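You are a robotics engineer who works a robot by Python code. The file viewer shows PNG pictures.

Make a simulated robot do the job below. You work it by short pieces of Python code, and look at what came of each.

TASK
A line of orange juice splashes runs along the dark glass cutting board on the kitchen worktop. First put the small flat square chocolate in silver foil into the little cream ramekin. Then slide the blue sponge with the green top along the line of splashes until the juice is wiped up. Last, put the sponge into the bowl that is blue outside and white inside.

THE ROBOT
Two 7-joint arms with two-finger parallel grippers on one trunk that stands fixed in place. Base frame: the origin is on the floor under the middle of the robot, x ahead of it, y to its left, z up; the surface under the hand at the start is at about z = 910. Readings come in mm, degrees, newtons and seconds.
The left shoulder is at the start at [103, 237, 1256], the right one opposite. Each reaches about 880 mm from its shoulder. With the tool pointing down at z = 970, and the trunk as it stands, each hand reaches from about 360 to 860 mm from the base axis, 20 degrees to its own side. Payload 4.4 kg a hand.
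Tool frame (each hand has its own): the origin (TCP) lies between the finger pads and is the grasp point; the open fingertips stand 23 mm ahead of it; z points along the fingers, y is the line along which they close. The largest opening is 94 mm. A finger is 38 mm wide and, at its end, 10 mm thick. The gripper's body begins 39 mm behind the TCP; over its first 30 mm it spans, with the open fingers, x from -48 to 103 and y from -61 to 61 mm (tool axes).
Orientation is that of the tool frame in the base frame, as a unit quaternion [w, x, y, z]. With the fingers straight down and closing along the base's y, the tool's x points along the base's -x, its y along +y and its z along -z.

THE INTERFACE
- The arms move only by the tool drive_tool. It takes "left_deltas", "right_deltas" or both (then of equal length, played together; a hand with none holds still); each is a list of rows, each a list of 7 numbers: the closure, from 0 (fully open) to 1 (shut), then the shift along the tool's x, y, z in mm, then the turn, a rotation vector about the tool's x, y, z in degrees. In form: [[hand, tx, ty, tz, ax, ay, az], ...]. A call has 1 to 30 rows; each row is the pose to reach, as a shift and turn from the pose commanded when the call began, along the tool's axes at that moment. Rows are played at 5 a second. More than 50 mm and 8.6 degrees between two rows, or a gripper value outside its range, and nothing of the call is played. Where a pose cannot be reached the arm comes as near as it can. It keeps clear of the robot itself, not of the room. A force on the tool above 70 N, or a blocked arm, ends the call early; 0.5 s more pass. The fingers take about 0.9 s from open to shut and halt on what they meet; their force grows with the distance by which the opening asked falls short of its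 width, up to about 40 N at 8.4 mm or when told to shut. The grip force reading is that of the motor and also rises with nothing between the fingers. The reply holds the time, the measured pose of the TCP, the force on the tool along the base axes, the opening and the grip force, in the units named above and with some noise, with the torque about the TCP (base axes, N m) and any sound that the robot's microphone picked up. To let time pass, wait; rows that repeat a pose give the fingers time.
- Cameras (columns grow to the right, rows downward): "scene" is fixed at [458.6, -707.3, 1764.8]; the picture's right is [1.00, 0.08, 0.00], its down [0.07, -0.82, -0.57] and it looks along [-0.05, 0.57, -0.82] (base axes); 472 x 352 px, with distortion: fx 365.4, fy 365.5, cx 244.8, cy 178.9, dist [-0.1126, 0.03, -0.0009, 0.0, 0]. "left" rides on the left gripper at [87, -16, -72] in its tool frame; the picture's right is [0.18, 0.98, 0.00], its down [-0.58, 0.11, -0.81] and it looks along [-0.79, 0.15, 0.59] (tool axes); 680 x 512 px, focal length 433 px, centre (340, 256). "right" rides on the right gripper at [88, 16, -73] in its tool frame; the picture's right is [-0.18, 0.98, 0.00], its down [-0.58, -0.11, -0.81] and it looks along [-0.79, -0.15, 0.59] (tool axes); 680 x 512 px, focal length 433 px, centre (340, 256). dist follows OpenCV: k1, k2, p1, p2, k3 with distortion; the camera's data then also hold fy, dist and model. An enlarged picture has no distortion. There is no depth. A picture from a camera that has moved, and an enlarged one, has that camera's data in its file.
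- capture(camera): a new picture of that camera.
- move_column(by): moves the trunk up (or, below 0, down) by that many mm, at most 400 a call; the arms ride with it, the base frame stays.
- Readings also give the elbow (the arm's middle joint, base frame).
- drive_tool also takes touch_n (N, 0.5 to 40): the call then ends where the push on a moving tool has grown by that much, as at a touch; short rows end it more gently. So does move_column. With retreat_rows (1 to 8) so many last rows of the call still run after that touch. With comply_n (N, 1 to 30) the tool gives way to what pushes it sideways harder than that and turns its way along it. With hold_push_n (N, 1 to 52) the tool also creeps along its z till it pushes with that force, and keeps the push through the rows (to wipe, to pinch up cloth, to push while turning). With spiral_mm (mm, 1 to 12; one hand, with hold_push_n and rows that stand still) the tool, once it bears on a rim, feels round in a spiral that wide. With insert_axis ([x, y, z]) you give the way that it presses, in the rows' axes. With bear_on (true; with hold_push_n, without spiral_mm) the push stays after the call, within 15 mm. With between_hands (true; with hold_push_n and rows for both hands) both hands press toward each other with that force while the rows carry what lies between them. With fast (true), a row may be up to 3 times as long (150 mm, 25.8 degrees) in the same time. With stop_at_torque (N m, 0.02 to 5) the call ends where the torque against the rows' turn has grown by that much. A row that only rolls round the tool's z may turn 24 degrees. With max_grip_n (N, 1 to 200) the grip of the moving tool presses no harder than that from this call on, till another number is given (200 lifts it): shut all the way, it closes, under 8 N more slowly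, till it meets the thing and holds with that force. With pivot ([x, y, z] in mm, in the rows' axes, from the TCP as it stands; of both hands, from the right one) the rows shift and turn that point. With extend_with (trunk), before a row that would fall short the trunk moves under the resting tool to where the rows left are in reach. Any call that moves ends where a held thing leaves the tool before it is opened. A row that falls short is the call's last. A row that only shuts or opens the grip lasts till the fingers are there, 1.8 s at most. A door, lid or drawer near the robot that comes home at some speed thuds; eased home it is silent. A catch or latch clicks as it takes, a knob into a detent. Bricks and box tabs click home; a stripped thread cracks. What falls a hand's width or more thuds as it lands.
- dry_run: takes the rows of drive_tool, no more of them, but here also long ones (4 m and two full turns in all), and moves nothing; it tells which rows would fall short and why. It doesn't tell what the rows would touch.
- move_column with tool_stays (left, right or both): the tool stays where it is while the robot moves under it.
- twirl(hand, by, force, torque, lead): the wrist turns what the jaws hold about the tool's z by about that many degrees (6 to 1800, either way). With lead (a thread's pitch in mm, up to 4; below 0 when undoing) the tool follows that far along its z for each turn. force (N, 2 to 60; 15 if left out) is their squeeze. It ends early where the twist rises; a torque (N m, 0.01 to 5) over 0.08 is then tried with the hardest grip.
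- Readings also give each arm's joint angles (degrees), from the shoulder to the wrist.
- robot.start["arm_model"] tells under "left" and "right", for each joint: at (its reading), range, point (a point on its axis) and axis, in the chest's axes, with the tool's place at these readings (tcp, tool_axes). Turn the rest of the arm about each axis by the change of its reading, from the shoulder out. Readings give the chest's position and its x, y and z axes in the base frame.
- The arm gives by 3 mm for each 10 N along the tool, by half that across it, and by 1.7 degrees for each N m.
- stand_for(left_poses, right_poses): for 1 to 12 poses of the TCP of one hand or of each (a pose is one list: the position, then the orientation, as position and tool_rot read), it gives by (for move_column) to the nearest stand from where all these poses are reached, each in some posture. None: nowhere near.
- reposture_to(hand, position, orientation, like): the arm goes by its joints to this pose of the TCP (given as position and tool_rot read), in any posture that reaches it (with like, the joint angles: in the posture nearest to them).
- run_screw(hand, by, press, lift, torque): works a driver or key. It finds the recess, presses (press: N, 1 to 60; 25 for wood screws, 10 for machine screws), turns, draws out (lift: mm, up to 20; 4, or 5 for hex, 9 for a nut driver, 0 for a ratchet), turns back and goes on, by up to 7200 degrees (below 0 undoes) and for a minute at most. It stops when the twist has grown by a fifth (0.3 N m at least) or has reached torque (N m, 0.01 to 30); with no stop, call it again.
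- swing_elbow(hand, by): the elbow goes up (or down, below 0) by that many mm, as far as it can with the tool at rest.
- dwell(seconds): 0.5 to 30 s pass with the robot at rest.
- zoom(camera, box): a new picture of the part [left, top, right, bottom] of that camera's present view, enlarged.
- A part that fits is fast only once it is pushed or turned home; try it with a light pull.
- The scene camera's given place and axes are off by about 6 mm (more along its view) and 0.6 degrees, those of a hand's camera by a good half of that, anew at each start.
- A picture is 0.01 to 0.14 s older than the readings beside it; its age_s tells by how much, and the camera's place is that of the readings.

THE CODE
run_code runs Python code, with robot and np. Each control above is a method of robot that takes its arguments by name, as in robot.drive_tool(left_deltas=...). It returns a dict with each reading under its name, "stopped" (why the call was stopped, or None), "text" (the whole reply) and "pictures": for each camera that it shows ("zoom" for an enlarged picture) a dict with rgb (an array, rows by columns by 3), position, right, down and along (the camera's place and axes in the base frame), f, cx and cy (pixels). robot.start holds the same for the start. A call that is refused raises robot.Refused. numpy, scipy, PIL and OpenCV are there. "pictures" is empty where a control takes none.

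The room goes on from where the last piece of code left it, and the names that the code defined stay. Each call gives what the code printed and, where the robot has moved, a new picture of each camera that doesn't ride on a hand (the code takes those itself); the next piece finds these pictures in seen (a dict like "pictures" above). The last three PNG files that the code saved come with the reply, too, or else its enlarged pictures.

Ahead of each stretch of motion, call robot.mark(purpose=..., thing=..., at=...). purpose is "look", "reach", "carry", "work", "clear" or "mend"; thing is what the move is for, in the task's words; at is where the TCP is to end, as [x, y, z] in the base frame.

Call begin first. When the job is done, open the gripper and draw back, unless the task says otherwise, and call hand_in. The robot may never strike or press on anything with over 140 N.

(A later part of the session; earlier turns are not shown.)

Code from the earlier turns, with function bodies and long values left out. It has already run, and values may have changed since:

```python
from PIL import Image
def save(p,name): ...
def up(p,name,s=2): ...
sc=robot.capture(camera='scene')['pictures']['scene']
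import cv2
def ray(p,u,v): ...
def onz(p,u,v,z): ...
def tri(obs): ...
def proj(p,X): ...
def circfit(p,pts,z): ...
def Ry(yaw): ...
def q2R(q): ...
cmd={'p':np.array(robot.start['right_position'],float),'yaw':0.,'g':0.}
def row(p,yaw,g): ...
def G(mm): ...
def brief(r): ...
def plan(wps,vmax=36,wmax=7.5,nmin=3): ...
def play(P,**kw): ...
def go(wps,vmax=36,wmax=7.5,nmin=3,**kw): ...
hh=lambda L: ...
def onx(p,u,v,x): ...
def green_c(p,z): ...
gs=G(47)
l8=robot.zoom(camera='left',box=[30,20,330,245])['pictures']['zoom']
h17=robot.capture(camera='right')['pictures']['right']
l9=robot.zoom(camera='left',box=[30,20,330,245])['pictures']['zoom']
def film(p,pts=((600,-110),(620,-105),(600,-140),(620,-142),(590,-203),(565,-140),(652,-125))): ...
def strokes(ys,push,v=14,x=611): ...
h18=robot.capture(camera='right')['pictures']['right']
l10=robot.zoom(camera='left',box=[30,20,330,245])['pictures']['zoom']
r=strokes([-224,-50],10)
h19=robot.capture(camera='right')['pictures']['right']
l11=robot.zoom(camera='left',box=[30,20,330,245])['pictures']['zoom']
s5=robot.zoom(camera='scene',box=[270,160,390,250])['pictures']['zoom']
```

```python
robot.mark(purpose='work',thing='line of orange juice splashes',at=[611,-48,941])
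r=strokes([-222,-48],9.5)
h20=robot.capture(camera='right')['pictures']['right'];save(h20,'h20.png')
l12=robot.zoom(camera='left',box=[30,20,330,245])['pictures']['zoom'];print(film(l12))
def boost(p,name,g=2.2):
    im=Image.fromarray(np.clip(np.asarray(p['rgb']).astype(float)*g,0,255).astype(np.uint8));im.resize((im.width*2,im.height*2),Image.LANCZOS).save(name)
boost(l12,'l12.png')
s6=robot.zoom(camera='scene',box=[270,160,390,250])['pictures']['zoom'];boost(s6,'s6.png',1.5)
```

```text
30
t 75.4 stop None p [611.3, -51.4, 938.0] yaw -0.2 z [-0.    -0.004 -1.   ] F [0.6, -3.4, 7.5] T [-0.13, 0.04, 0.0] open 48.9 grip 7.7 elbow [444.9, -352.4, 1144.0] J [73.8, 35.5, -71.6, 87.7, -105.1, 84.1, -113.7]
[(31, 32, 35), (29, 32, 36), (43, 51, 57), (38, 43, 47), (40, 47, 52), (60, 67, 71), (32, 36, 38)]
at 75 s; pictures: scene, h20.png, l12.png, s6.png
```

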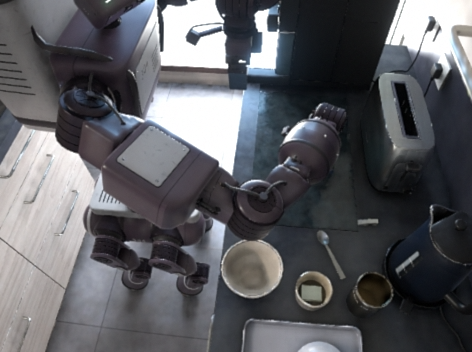

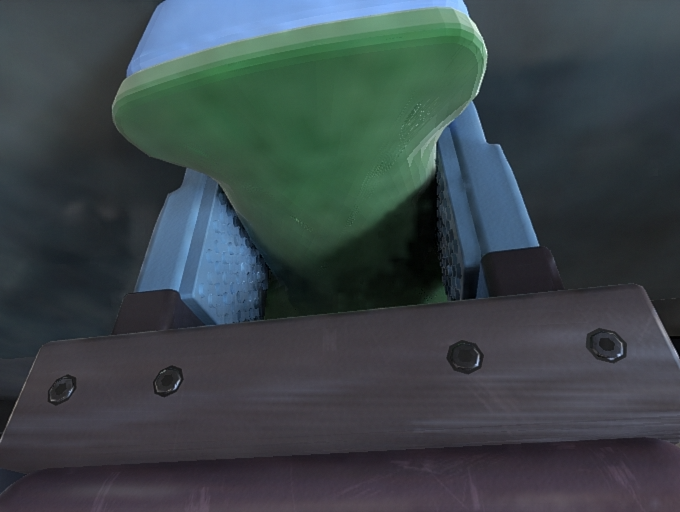

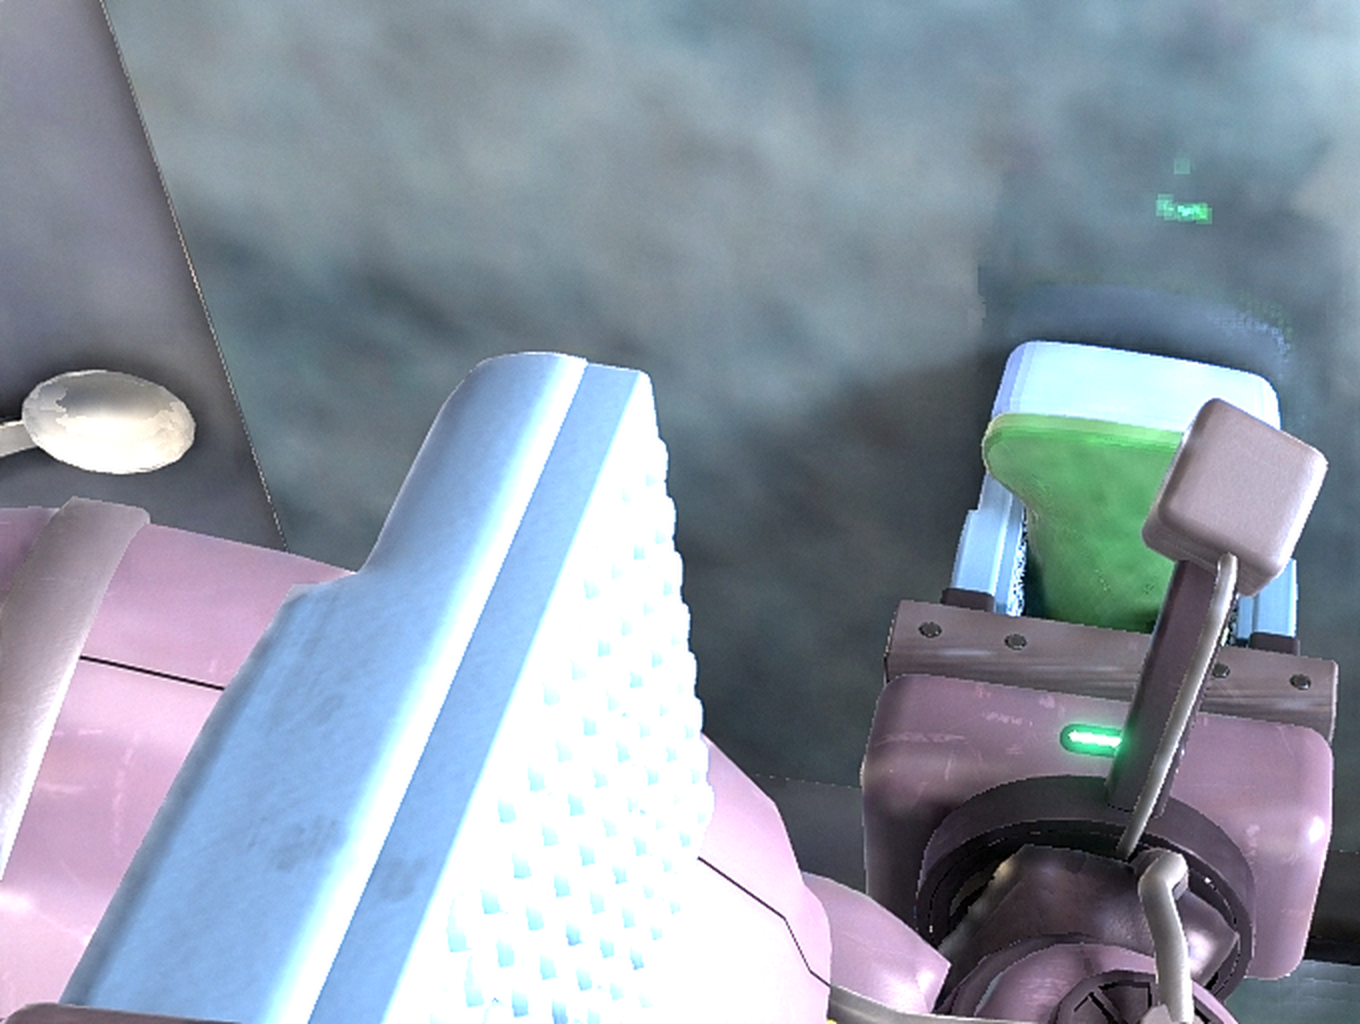

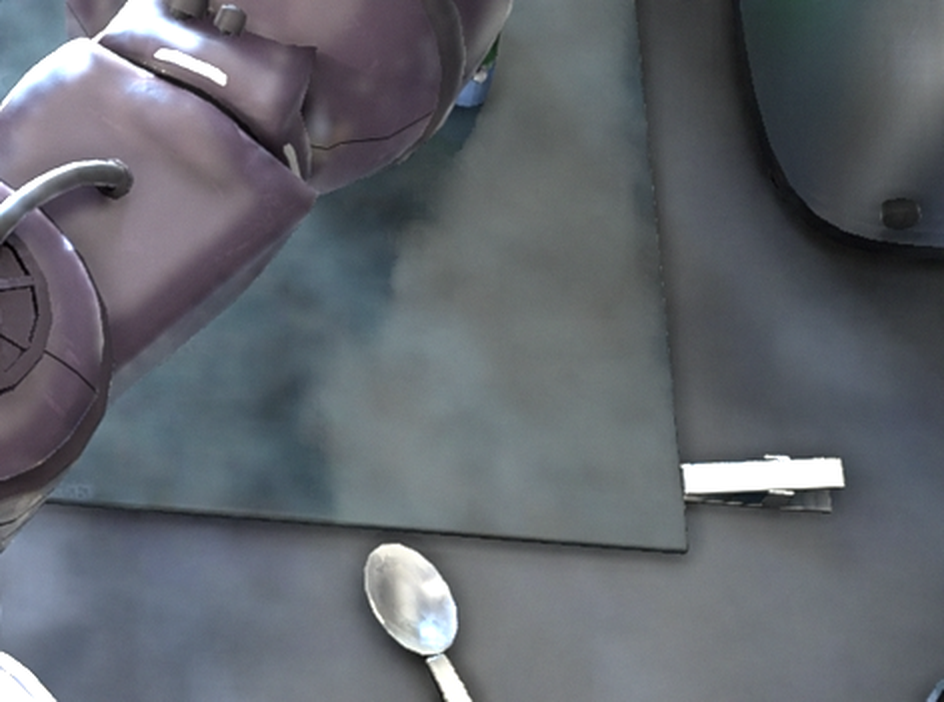

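```python
robot.mark(purpose='work',thing='line of orange juice splashes',at=[611,-220,939])
r=strokes([-220],7.5,v=12)
l13=robot.zoom(camera='left',box=[130,50,330,200])['pictures']['zoom'];boost(l13,'l13.png',2)
im=np.asarray(l13['rgb']).astype(float);im=cv2.GaussianBlur(im,(0,0),2)
ratio=(im[...,0]-im[...,2])/(im[...,0]+im[...,2]+1)
Image.fromarray(np.clip((ratio+0.2)/0.25*255,0,255).astype(np.uint8)).save('ratio.png')
bz=robot.zoom(camera='scene',box=[200,220,360,340])['pictures']['zoom'];up(bz,'bz.png')
```

```text
17
t 79.1 stop None p [611.7, -221.1, 938.6] yaw 0.0 z [ 0.002  0.002 -1.   ] F [0.3, 2.3, 7.8] T [0.06, -0.02, 0.01] open 48.9 grip 7.7 elbow [386.5, -473.7, 1170.8] J [67.2, 55.9, -69.5, 95.4, -101.8, 79.4, -126.7]
at 79 s; pictures: scene, l13.png, ratio.png, bz.png
```

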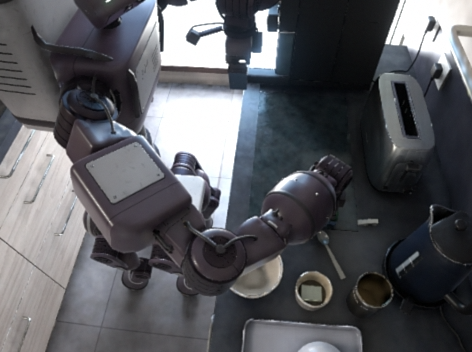

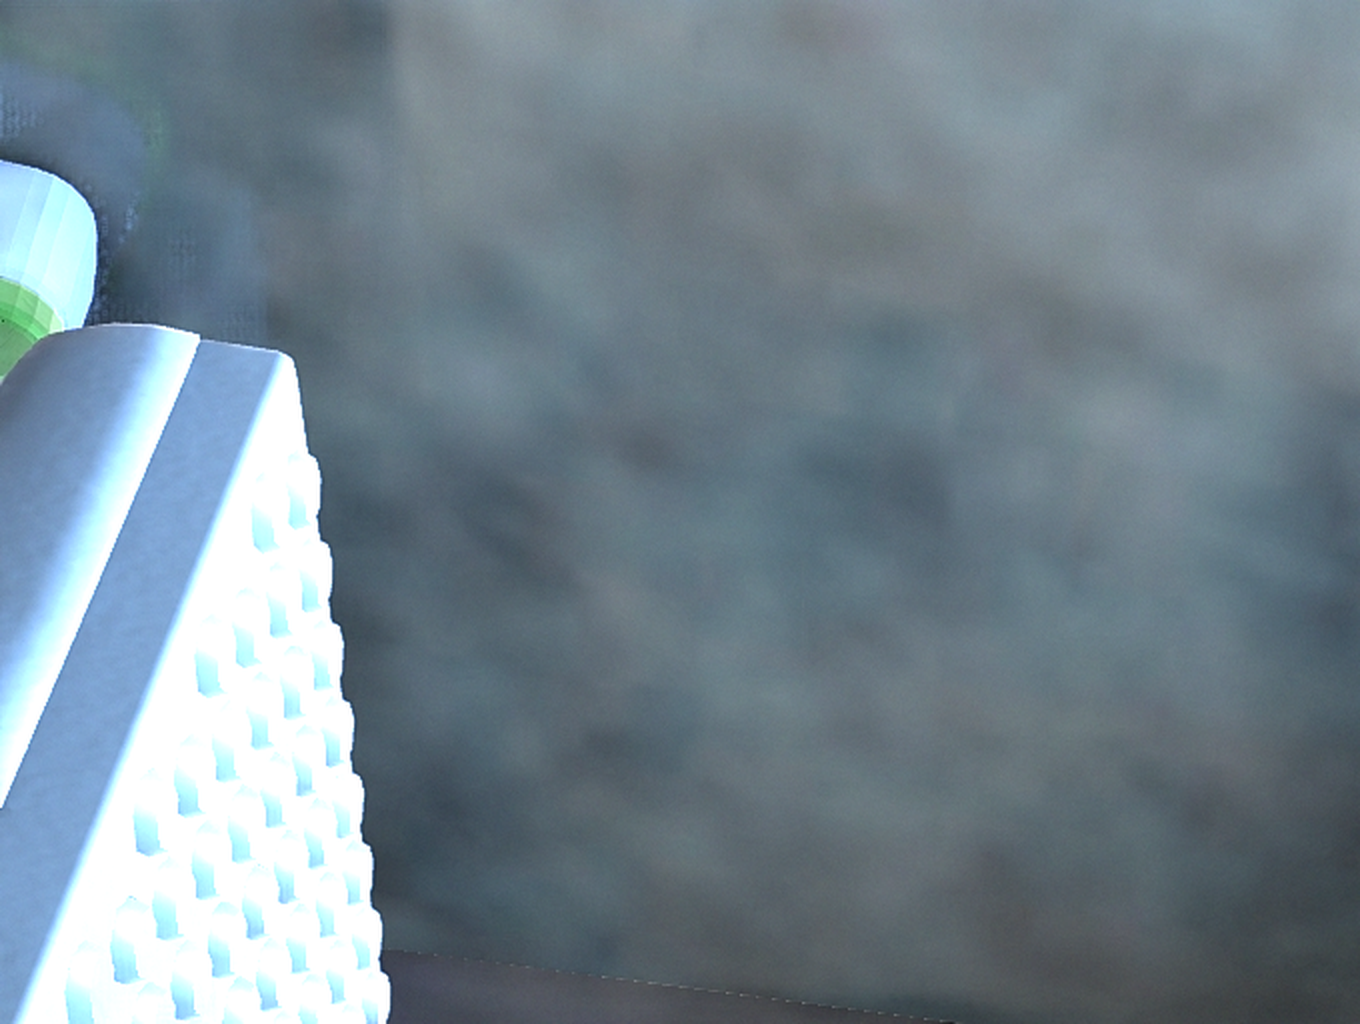

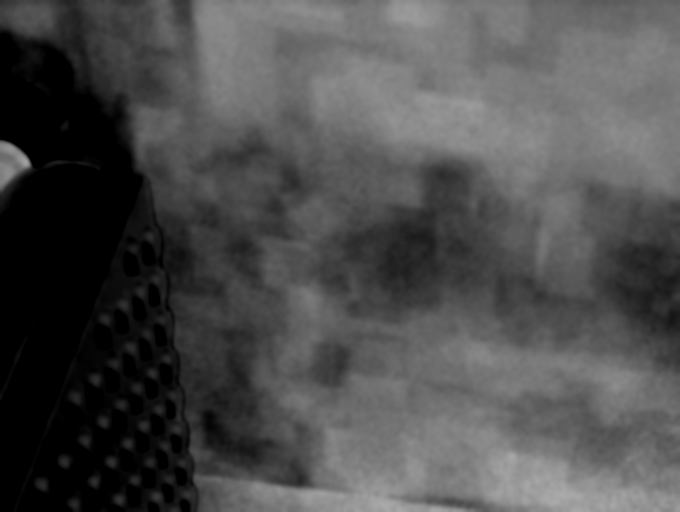

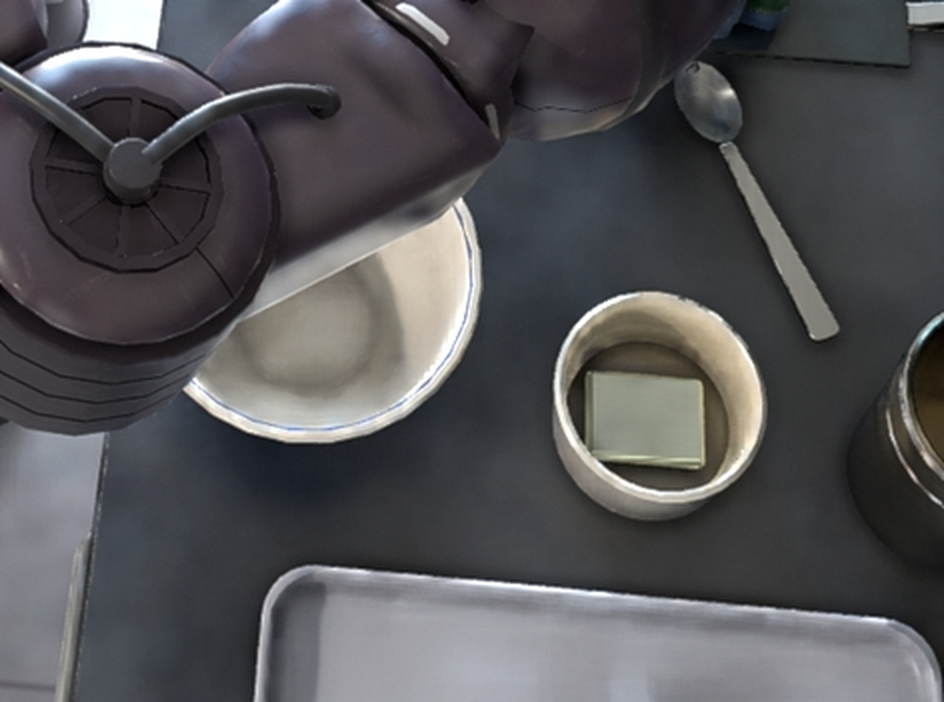

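```python
P=plan([([608,-224,965],0,gs),([570,-270,1020],-3,gs),([480,-368,1034],-12,gs),([449,-405,1015],-15,gs)],vmax=30)
d=robot.dry_run(right_deltas=[row(x[:3],x[3],x[4]) for x in P]+[row([449,-405,955],-15,gs)])['text'];print(d);assert 'every row' in d
robot.mark(purpose='carry',thing='blue sponge with the green top',at=[449,-405,970])
r=play(P)
h21=robot.capture(camera='right')['pictures']['right'];up(h21,'h21.png')
s7=robot.zoom(camera='scene',box=[260,145,380,235])['pictures']['zoom'];boost(s7,'s7.png',1.4)
```

```text
every row is in reach
t 82.2 stop None p [449.5, -408.8, 1012.9] yaw -14.9 z [ 0.002 -0.    -1.   ] F [0.1, 0.1, 0.8] T [-0.01, 0.01, -0.01] open 48.9 grip 8.0 elbow [187.1, -602.0, 1295.8] J [53.6, 97.1, -62.7, 124.0, -91.4, 69.9, -123.0]
at 82 s; pictures: scene, h21.png, s7.png
```

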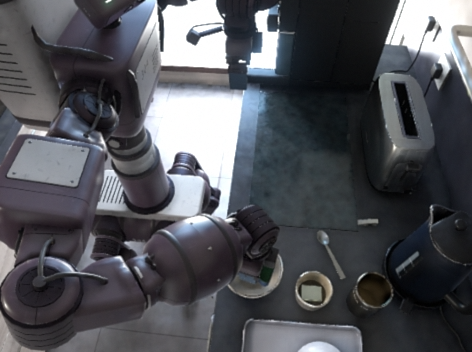

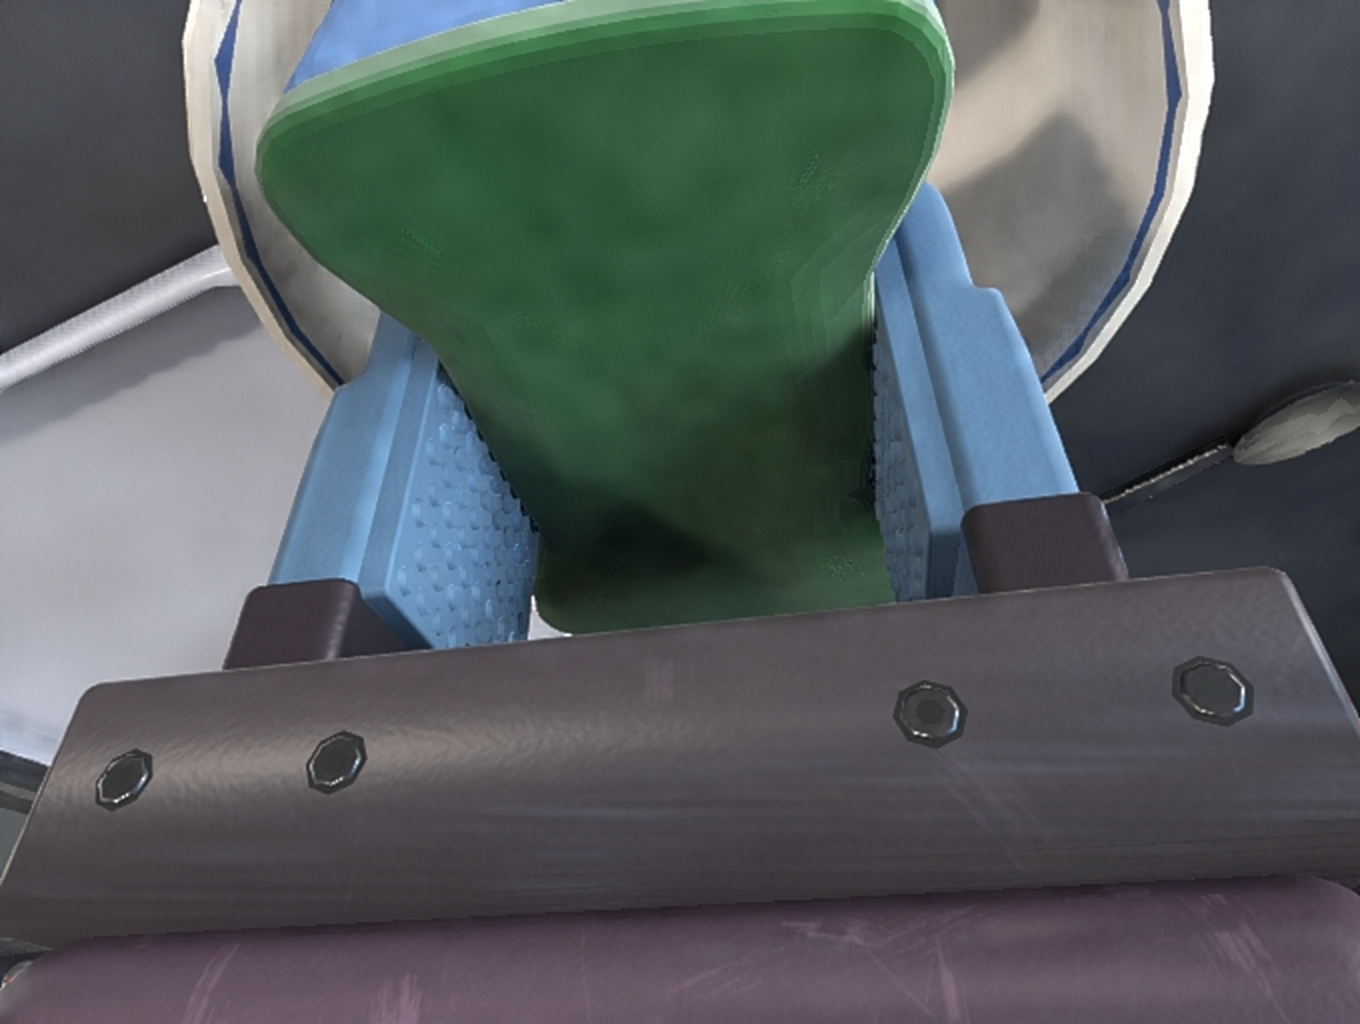

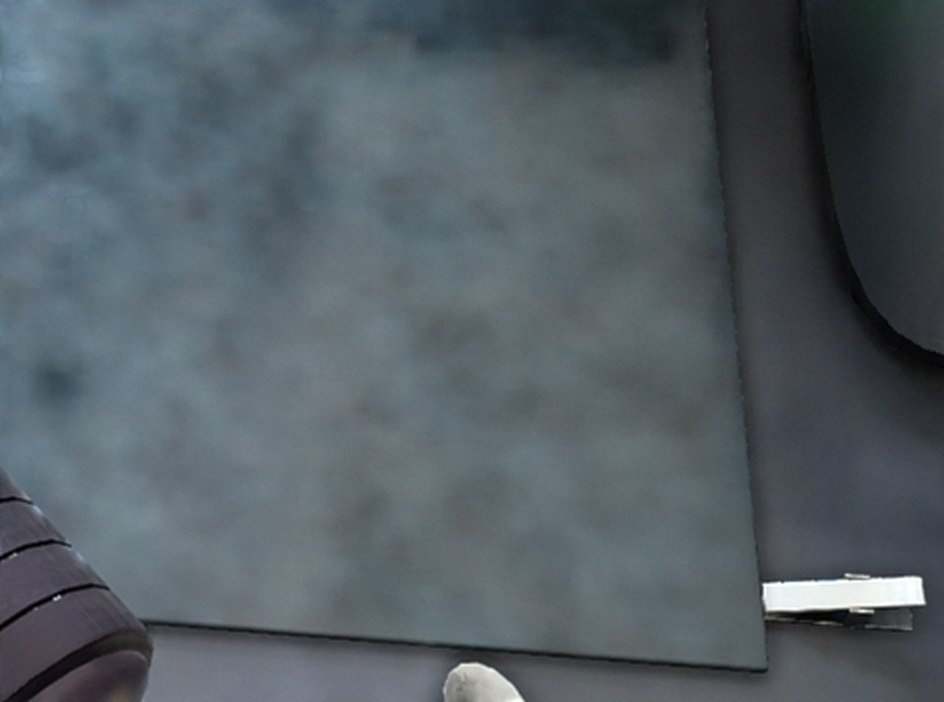

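```python
pts=hh([(183,40),(190,160),(240,288),(330,398),(1050,402),(1145,288),(1197,170),(1214,70)])
for z in (975,980,985): print(z,circfit(h21,pts,z))
bc,_=circfit(h21,pts,980)
tx,ty=bc[0]+1+3*np.cos(np.radians(-15)),bc[1]+3*np.sin(np.radians(-15))+1.5
print(tx,ty);assert np.hypot(tx-449,ty+405)<7
robot.mark(purpose='carry',thing='blue sponge with the green top',at=[float(tx),float(ty),965])
r=play(np.array([[tx,ty,z,-15,gs] for z in list(np.arange(1010,979,-5))+list(np.arange(977,949,-3))]),touch_n=2.5)
h22=robot.capture(camera='right')['pictures']['right'];up(h22,'h22.png')
s8=robot.zoom(camera='scene',box=[200,220,320,310])['pictures']['zoom'];up(s8,'s8.png')
```

```text
975 (array([ 448.2, -406.1]), np.float64(73.6))
980 (array([ 444.7, -404.5]), np.float64(70.3))
985 (array([ 441.1, -402.9]), np.float64(67.1))
448.5977774788672 -403.77645713530757
t: 85.6
left_position: [387.1, -25.1, 1228.4]
left_tool_rot: [0.0, -0.001, 1.0, 0.0]
left_ft_force: [-1.0, 0.0, -0.3]
left_ft_torque: [0.0, 0.01, 0.03]
left_opening: 94.5
left_finger_force: 0.1
left_joint angles: [103.3, 37.9, -60.9, 121.1, -71.9, 96.4, -72.6]
left_elbow: [459.1, 309.4, 1340.4]
right_position: [447.9, -406.6, 963.8]
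right_tool_rot: [0.0, 0.13, 0.992, -0.001]
right_ft_force: [0.2, -0.4, 2.1]
right_ft_torque: [-0.02, -0.01, 0.0]
right_opening: 48.9
right_finger_force: 7.7
right_joint angles: [49.6, 92.9, -64.9, 122.0, -97.6, 66.4, -121.1]
right_elbow: [198.1, -600.7, 1268.2]
right joints allow a turn about the tool's z of: [290.0, -50.0]
trunk travel left (down, up): [-244.0, 144.0]
chest position: [57.7, -0.2, 1234.9]
chest axes: [[0.9938, 0.0, -0.1115], [0.0, 1.0, 0.0], [0.1115, 0.0, 0.9938]]
stopped in row 14 (right hand): the force on the tool changed by as much as was asked; the commanded pose now lies on the row's line, as far along as the tool got
t 85.6 stop stopped in row 14 (right hand): the force on the tool changed by as much as was asked; the commanded pose now lies on the row's line, as far along as the tool got p [447.9, -406.6, 963.8] yaw -14.9 z [-0.    -0.002 -1.   ] F [0.2, -0.4, 2.1] T [-0.02, -0.01, 0.0] open 48.9 grip 7.7 elbow [198.1, -600.7, 1268.2] J [49.6, 92.9, -64.9, 122.0, -97.6, 66.4, -121.1]
at 86 s; pictures: scene, h22.png, s8.png
```

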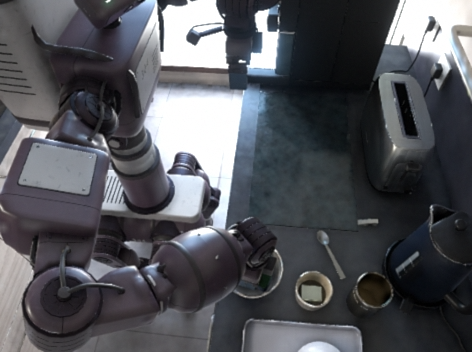

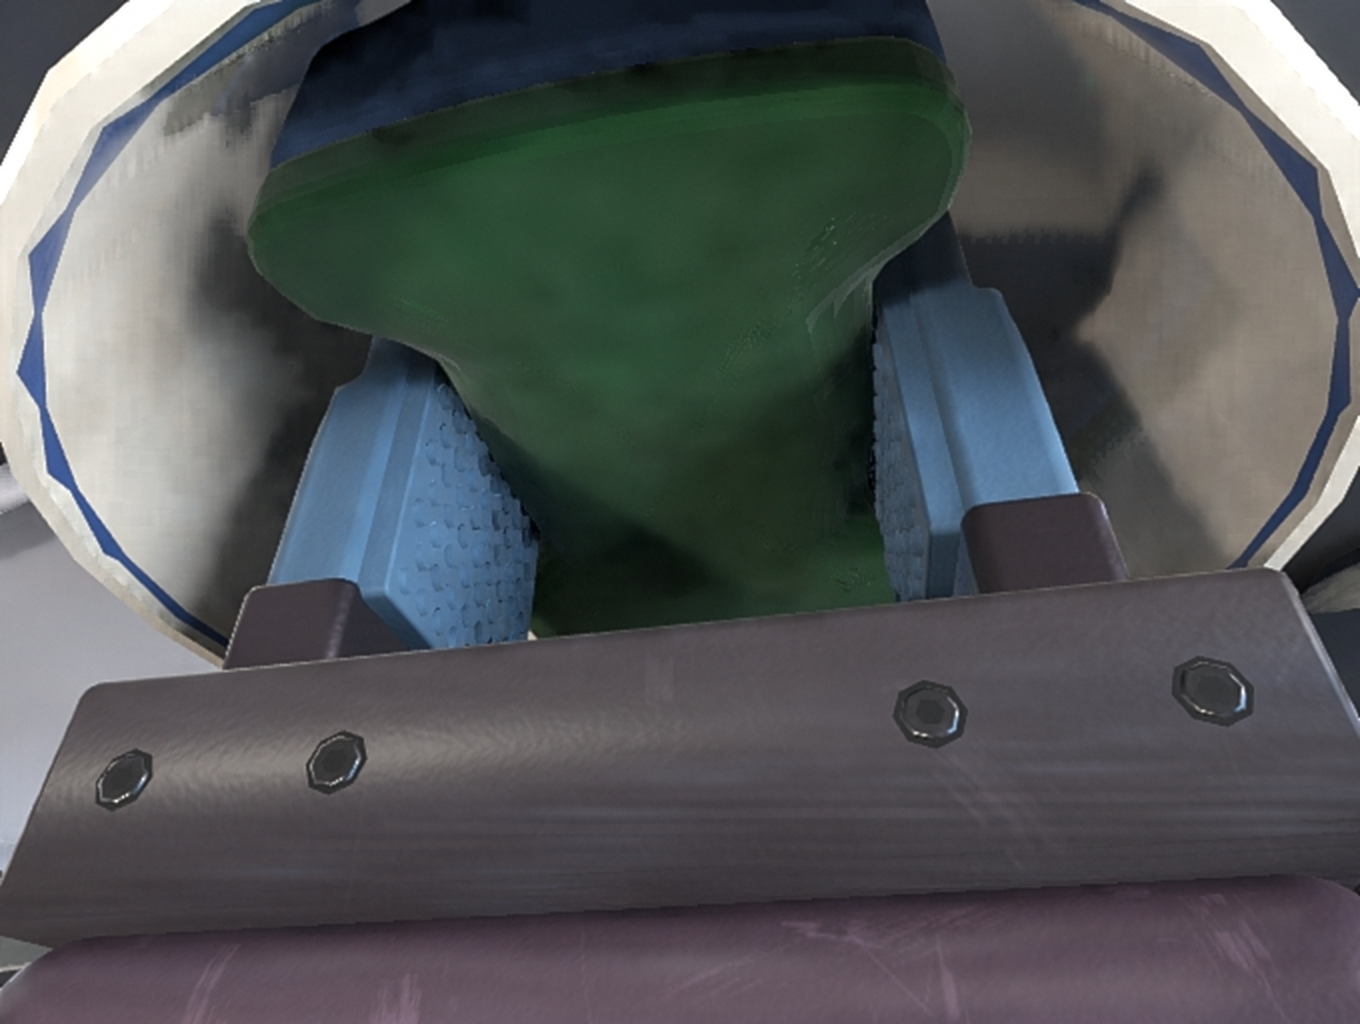

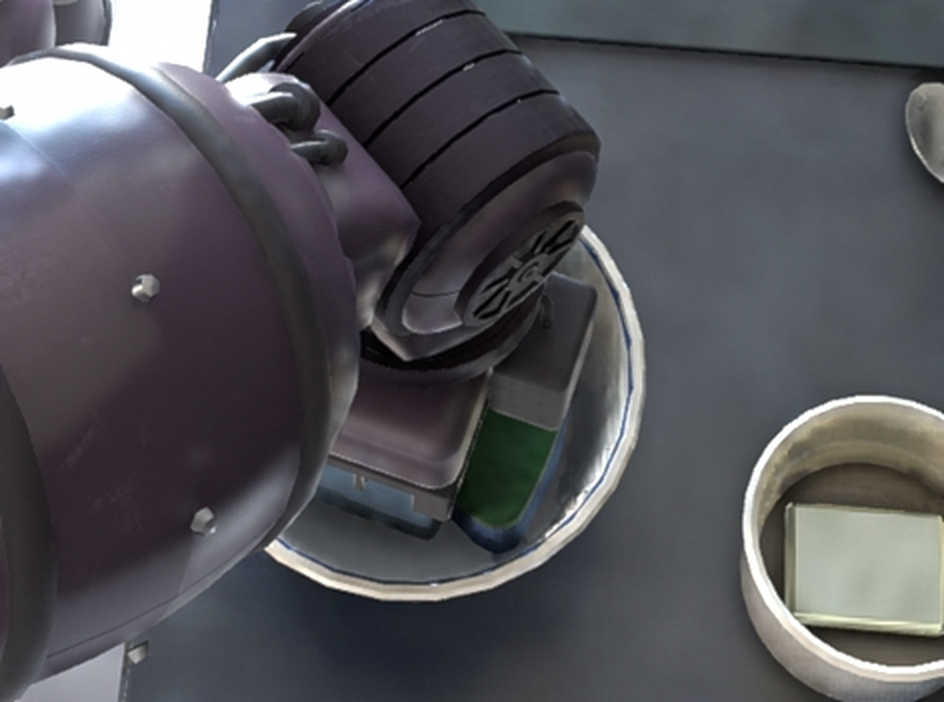

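```python
robot.mark(purpose='clear',thing='blue sponge with the green top',at=[447.5,-405.5,971])
r=play(np.array([[447.8,-406.3,965.5,-15,G(58)],[447.6,-405.9,967,-15,G(66)],[447.5,-405.5,969,-15,G(71)],[447.5,-405.5,971,-15,G(71)]]))
h23=robot.capture(camera='right')['pictures']['right'];save(h23,'h23.png')
```

```text
t 86.7 stop None p [449.2, -405.2, 969.9] yaw -14.9 z [-0.    -0.002 -1.   ] F [0.4, 0.7, 0.6] T [-0.01, -0.03, 0.0] open 70.9 grip 0.0 elbow [199.0, -599.6, 1271.0] J [50.0, 93.4, -64.4, 122.6, -96.8, 67.0, -121.1]
at 87 s; pictures: scene, h23.png
```

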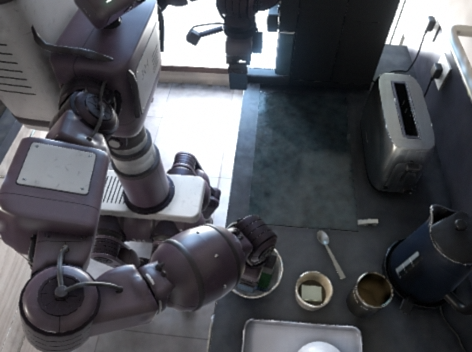

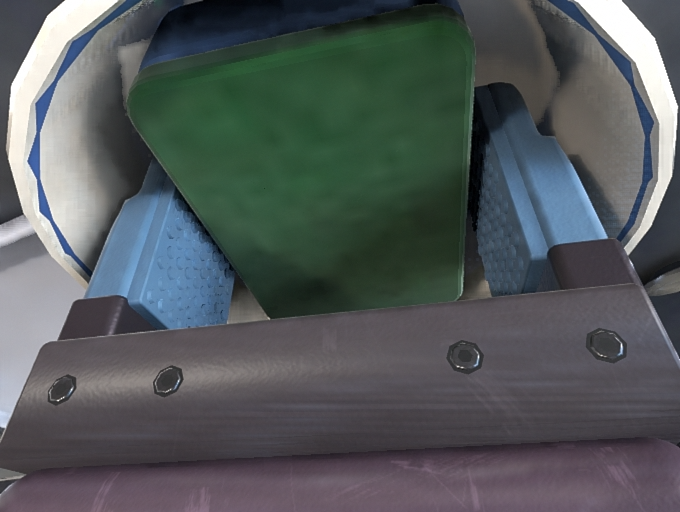

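```python
robot.mark(purpose='clear',thing='bowl that is blue outside and white inside',at=[420,-375,1130])
r=go([([447.5,-405.5,1015],-15,G(71)),([420,-375,1130],-10,0)],vmax=28)
h24=robot.capture(camera='right')['pictures']['right'];save(h24,'h24.png')
s9=robot.zoom(camera='scene',box=[200,220,400,352])['pictures']['zoom'];up(s9,'s9.png')
s10=robot.capture(camera='scene')['pictures']['scene']
Image.fromarray(np.hstack([np.asarray(sc['rgb'])[:,190:],np.asarray(s10['rgb'])[:,190:]]).astype(np.uint8)).resize((1410,880),Image.LANCZOS).save('cmp.png')
```

```text
t 89.0 stop None p [421.9, -373.4, 1129.5] yaw -10.2 z [ 0.     0.004 -1.   ] F [0.6, 0.7, -0.7] T [-0.02, 0.0, 0.01] open 92.1 grip 0.0 elbow [159.3, -597.9, 1339.6] J [61.0, 103.9, -52.2, 131.9, -77.7, 80.7, -123.9]
at 89 s; pictures: scene, h24.png, s9.png, cmp.png
```

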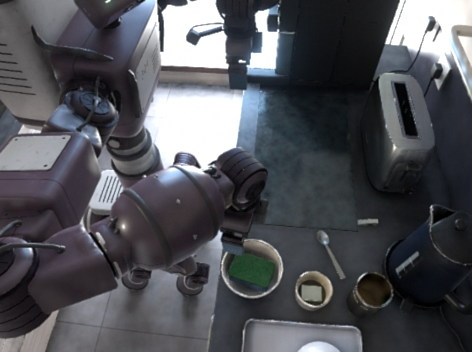

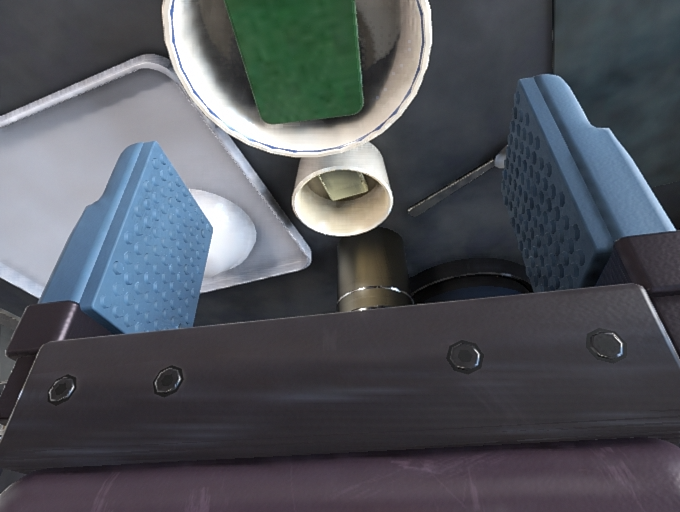

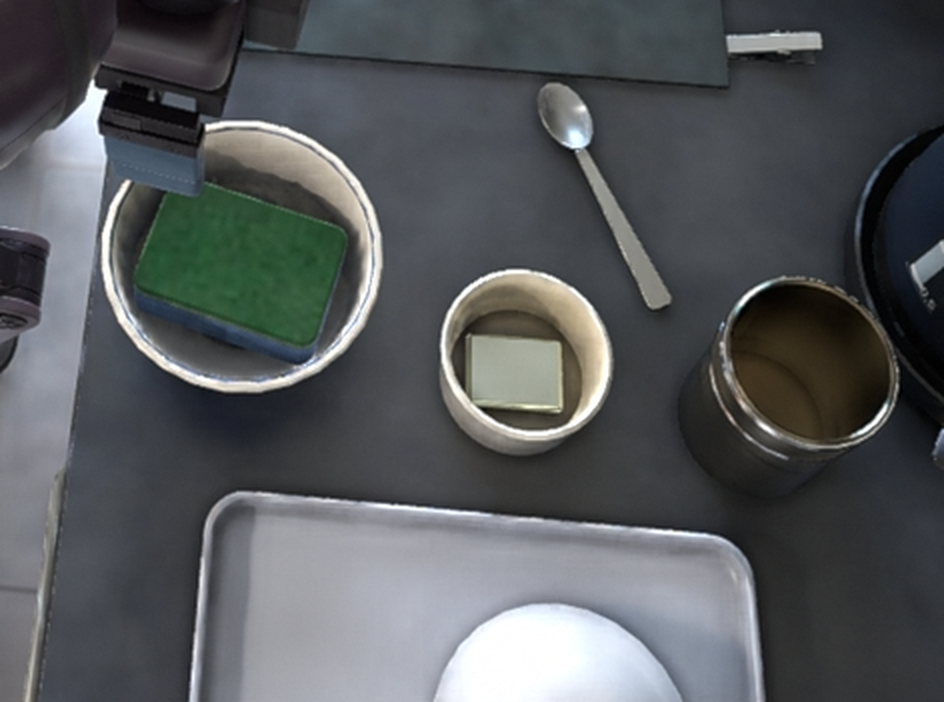

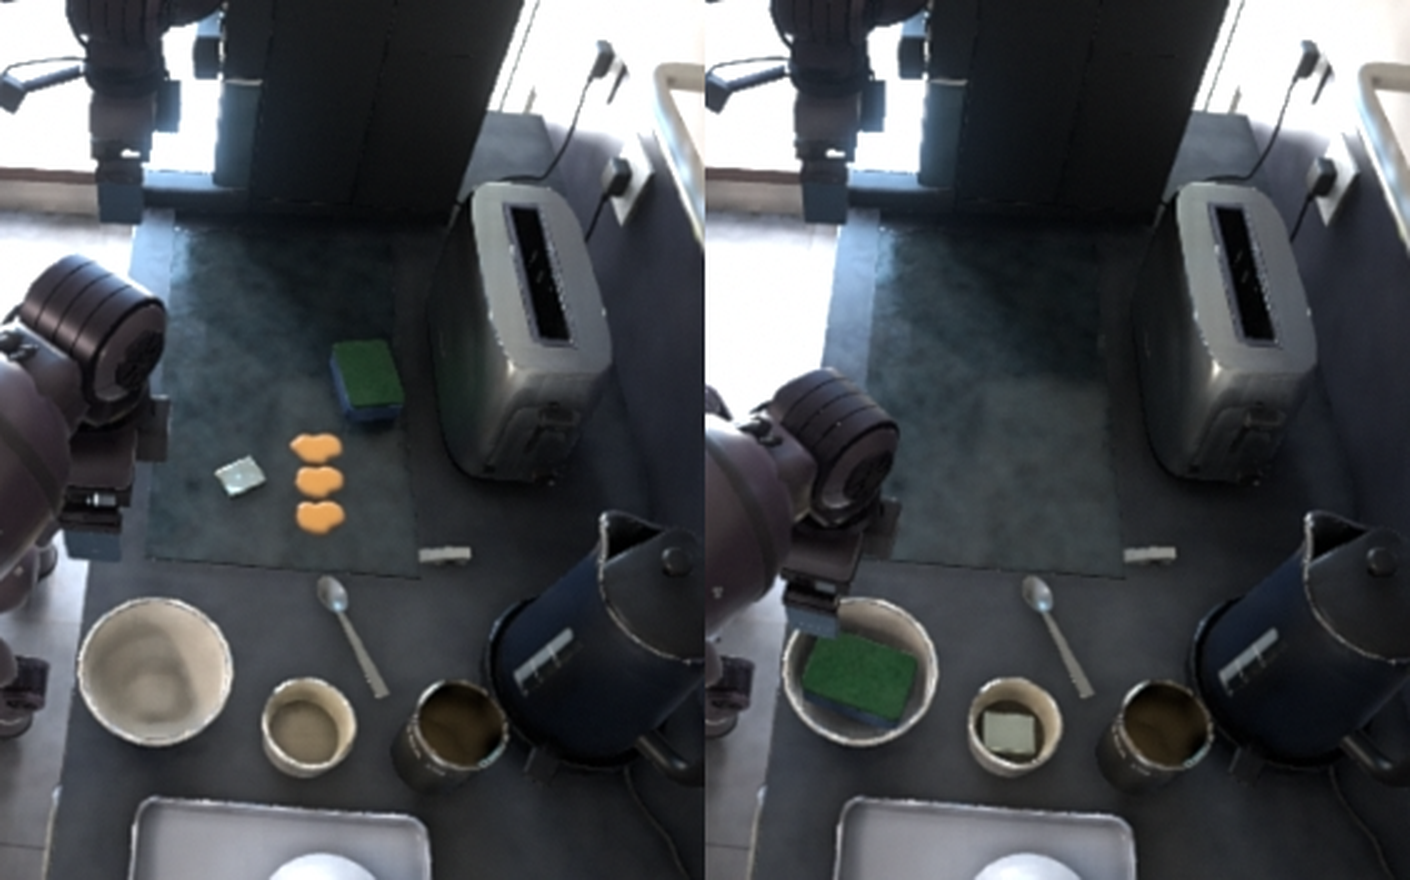

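Request:
hand_in()

```text
Handed in.
```

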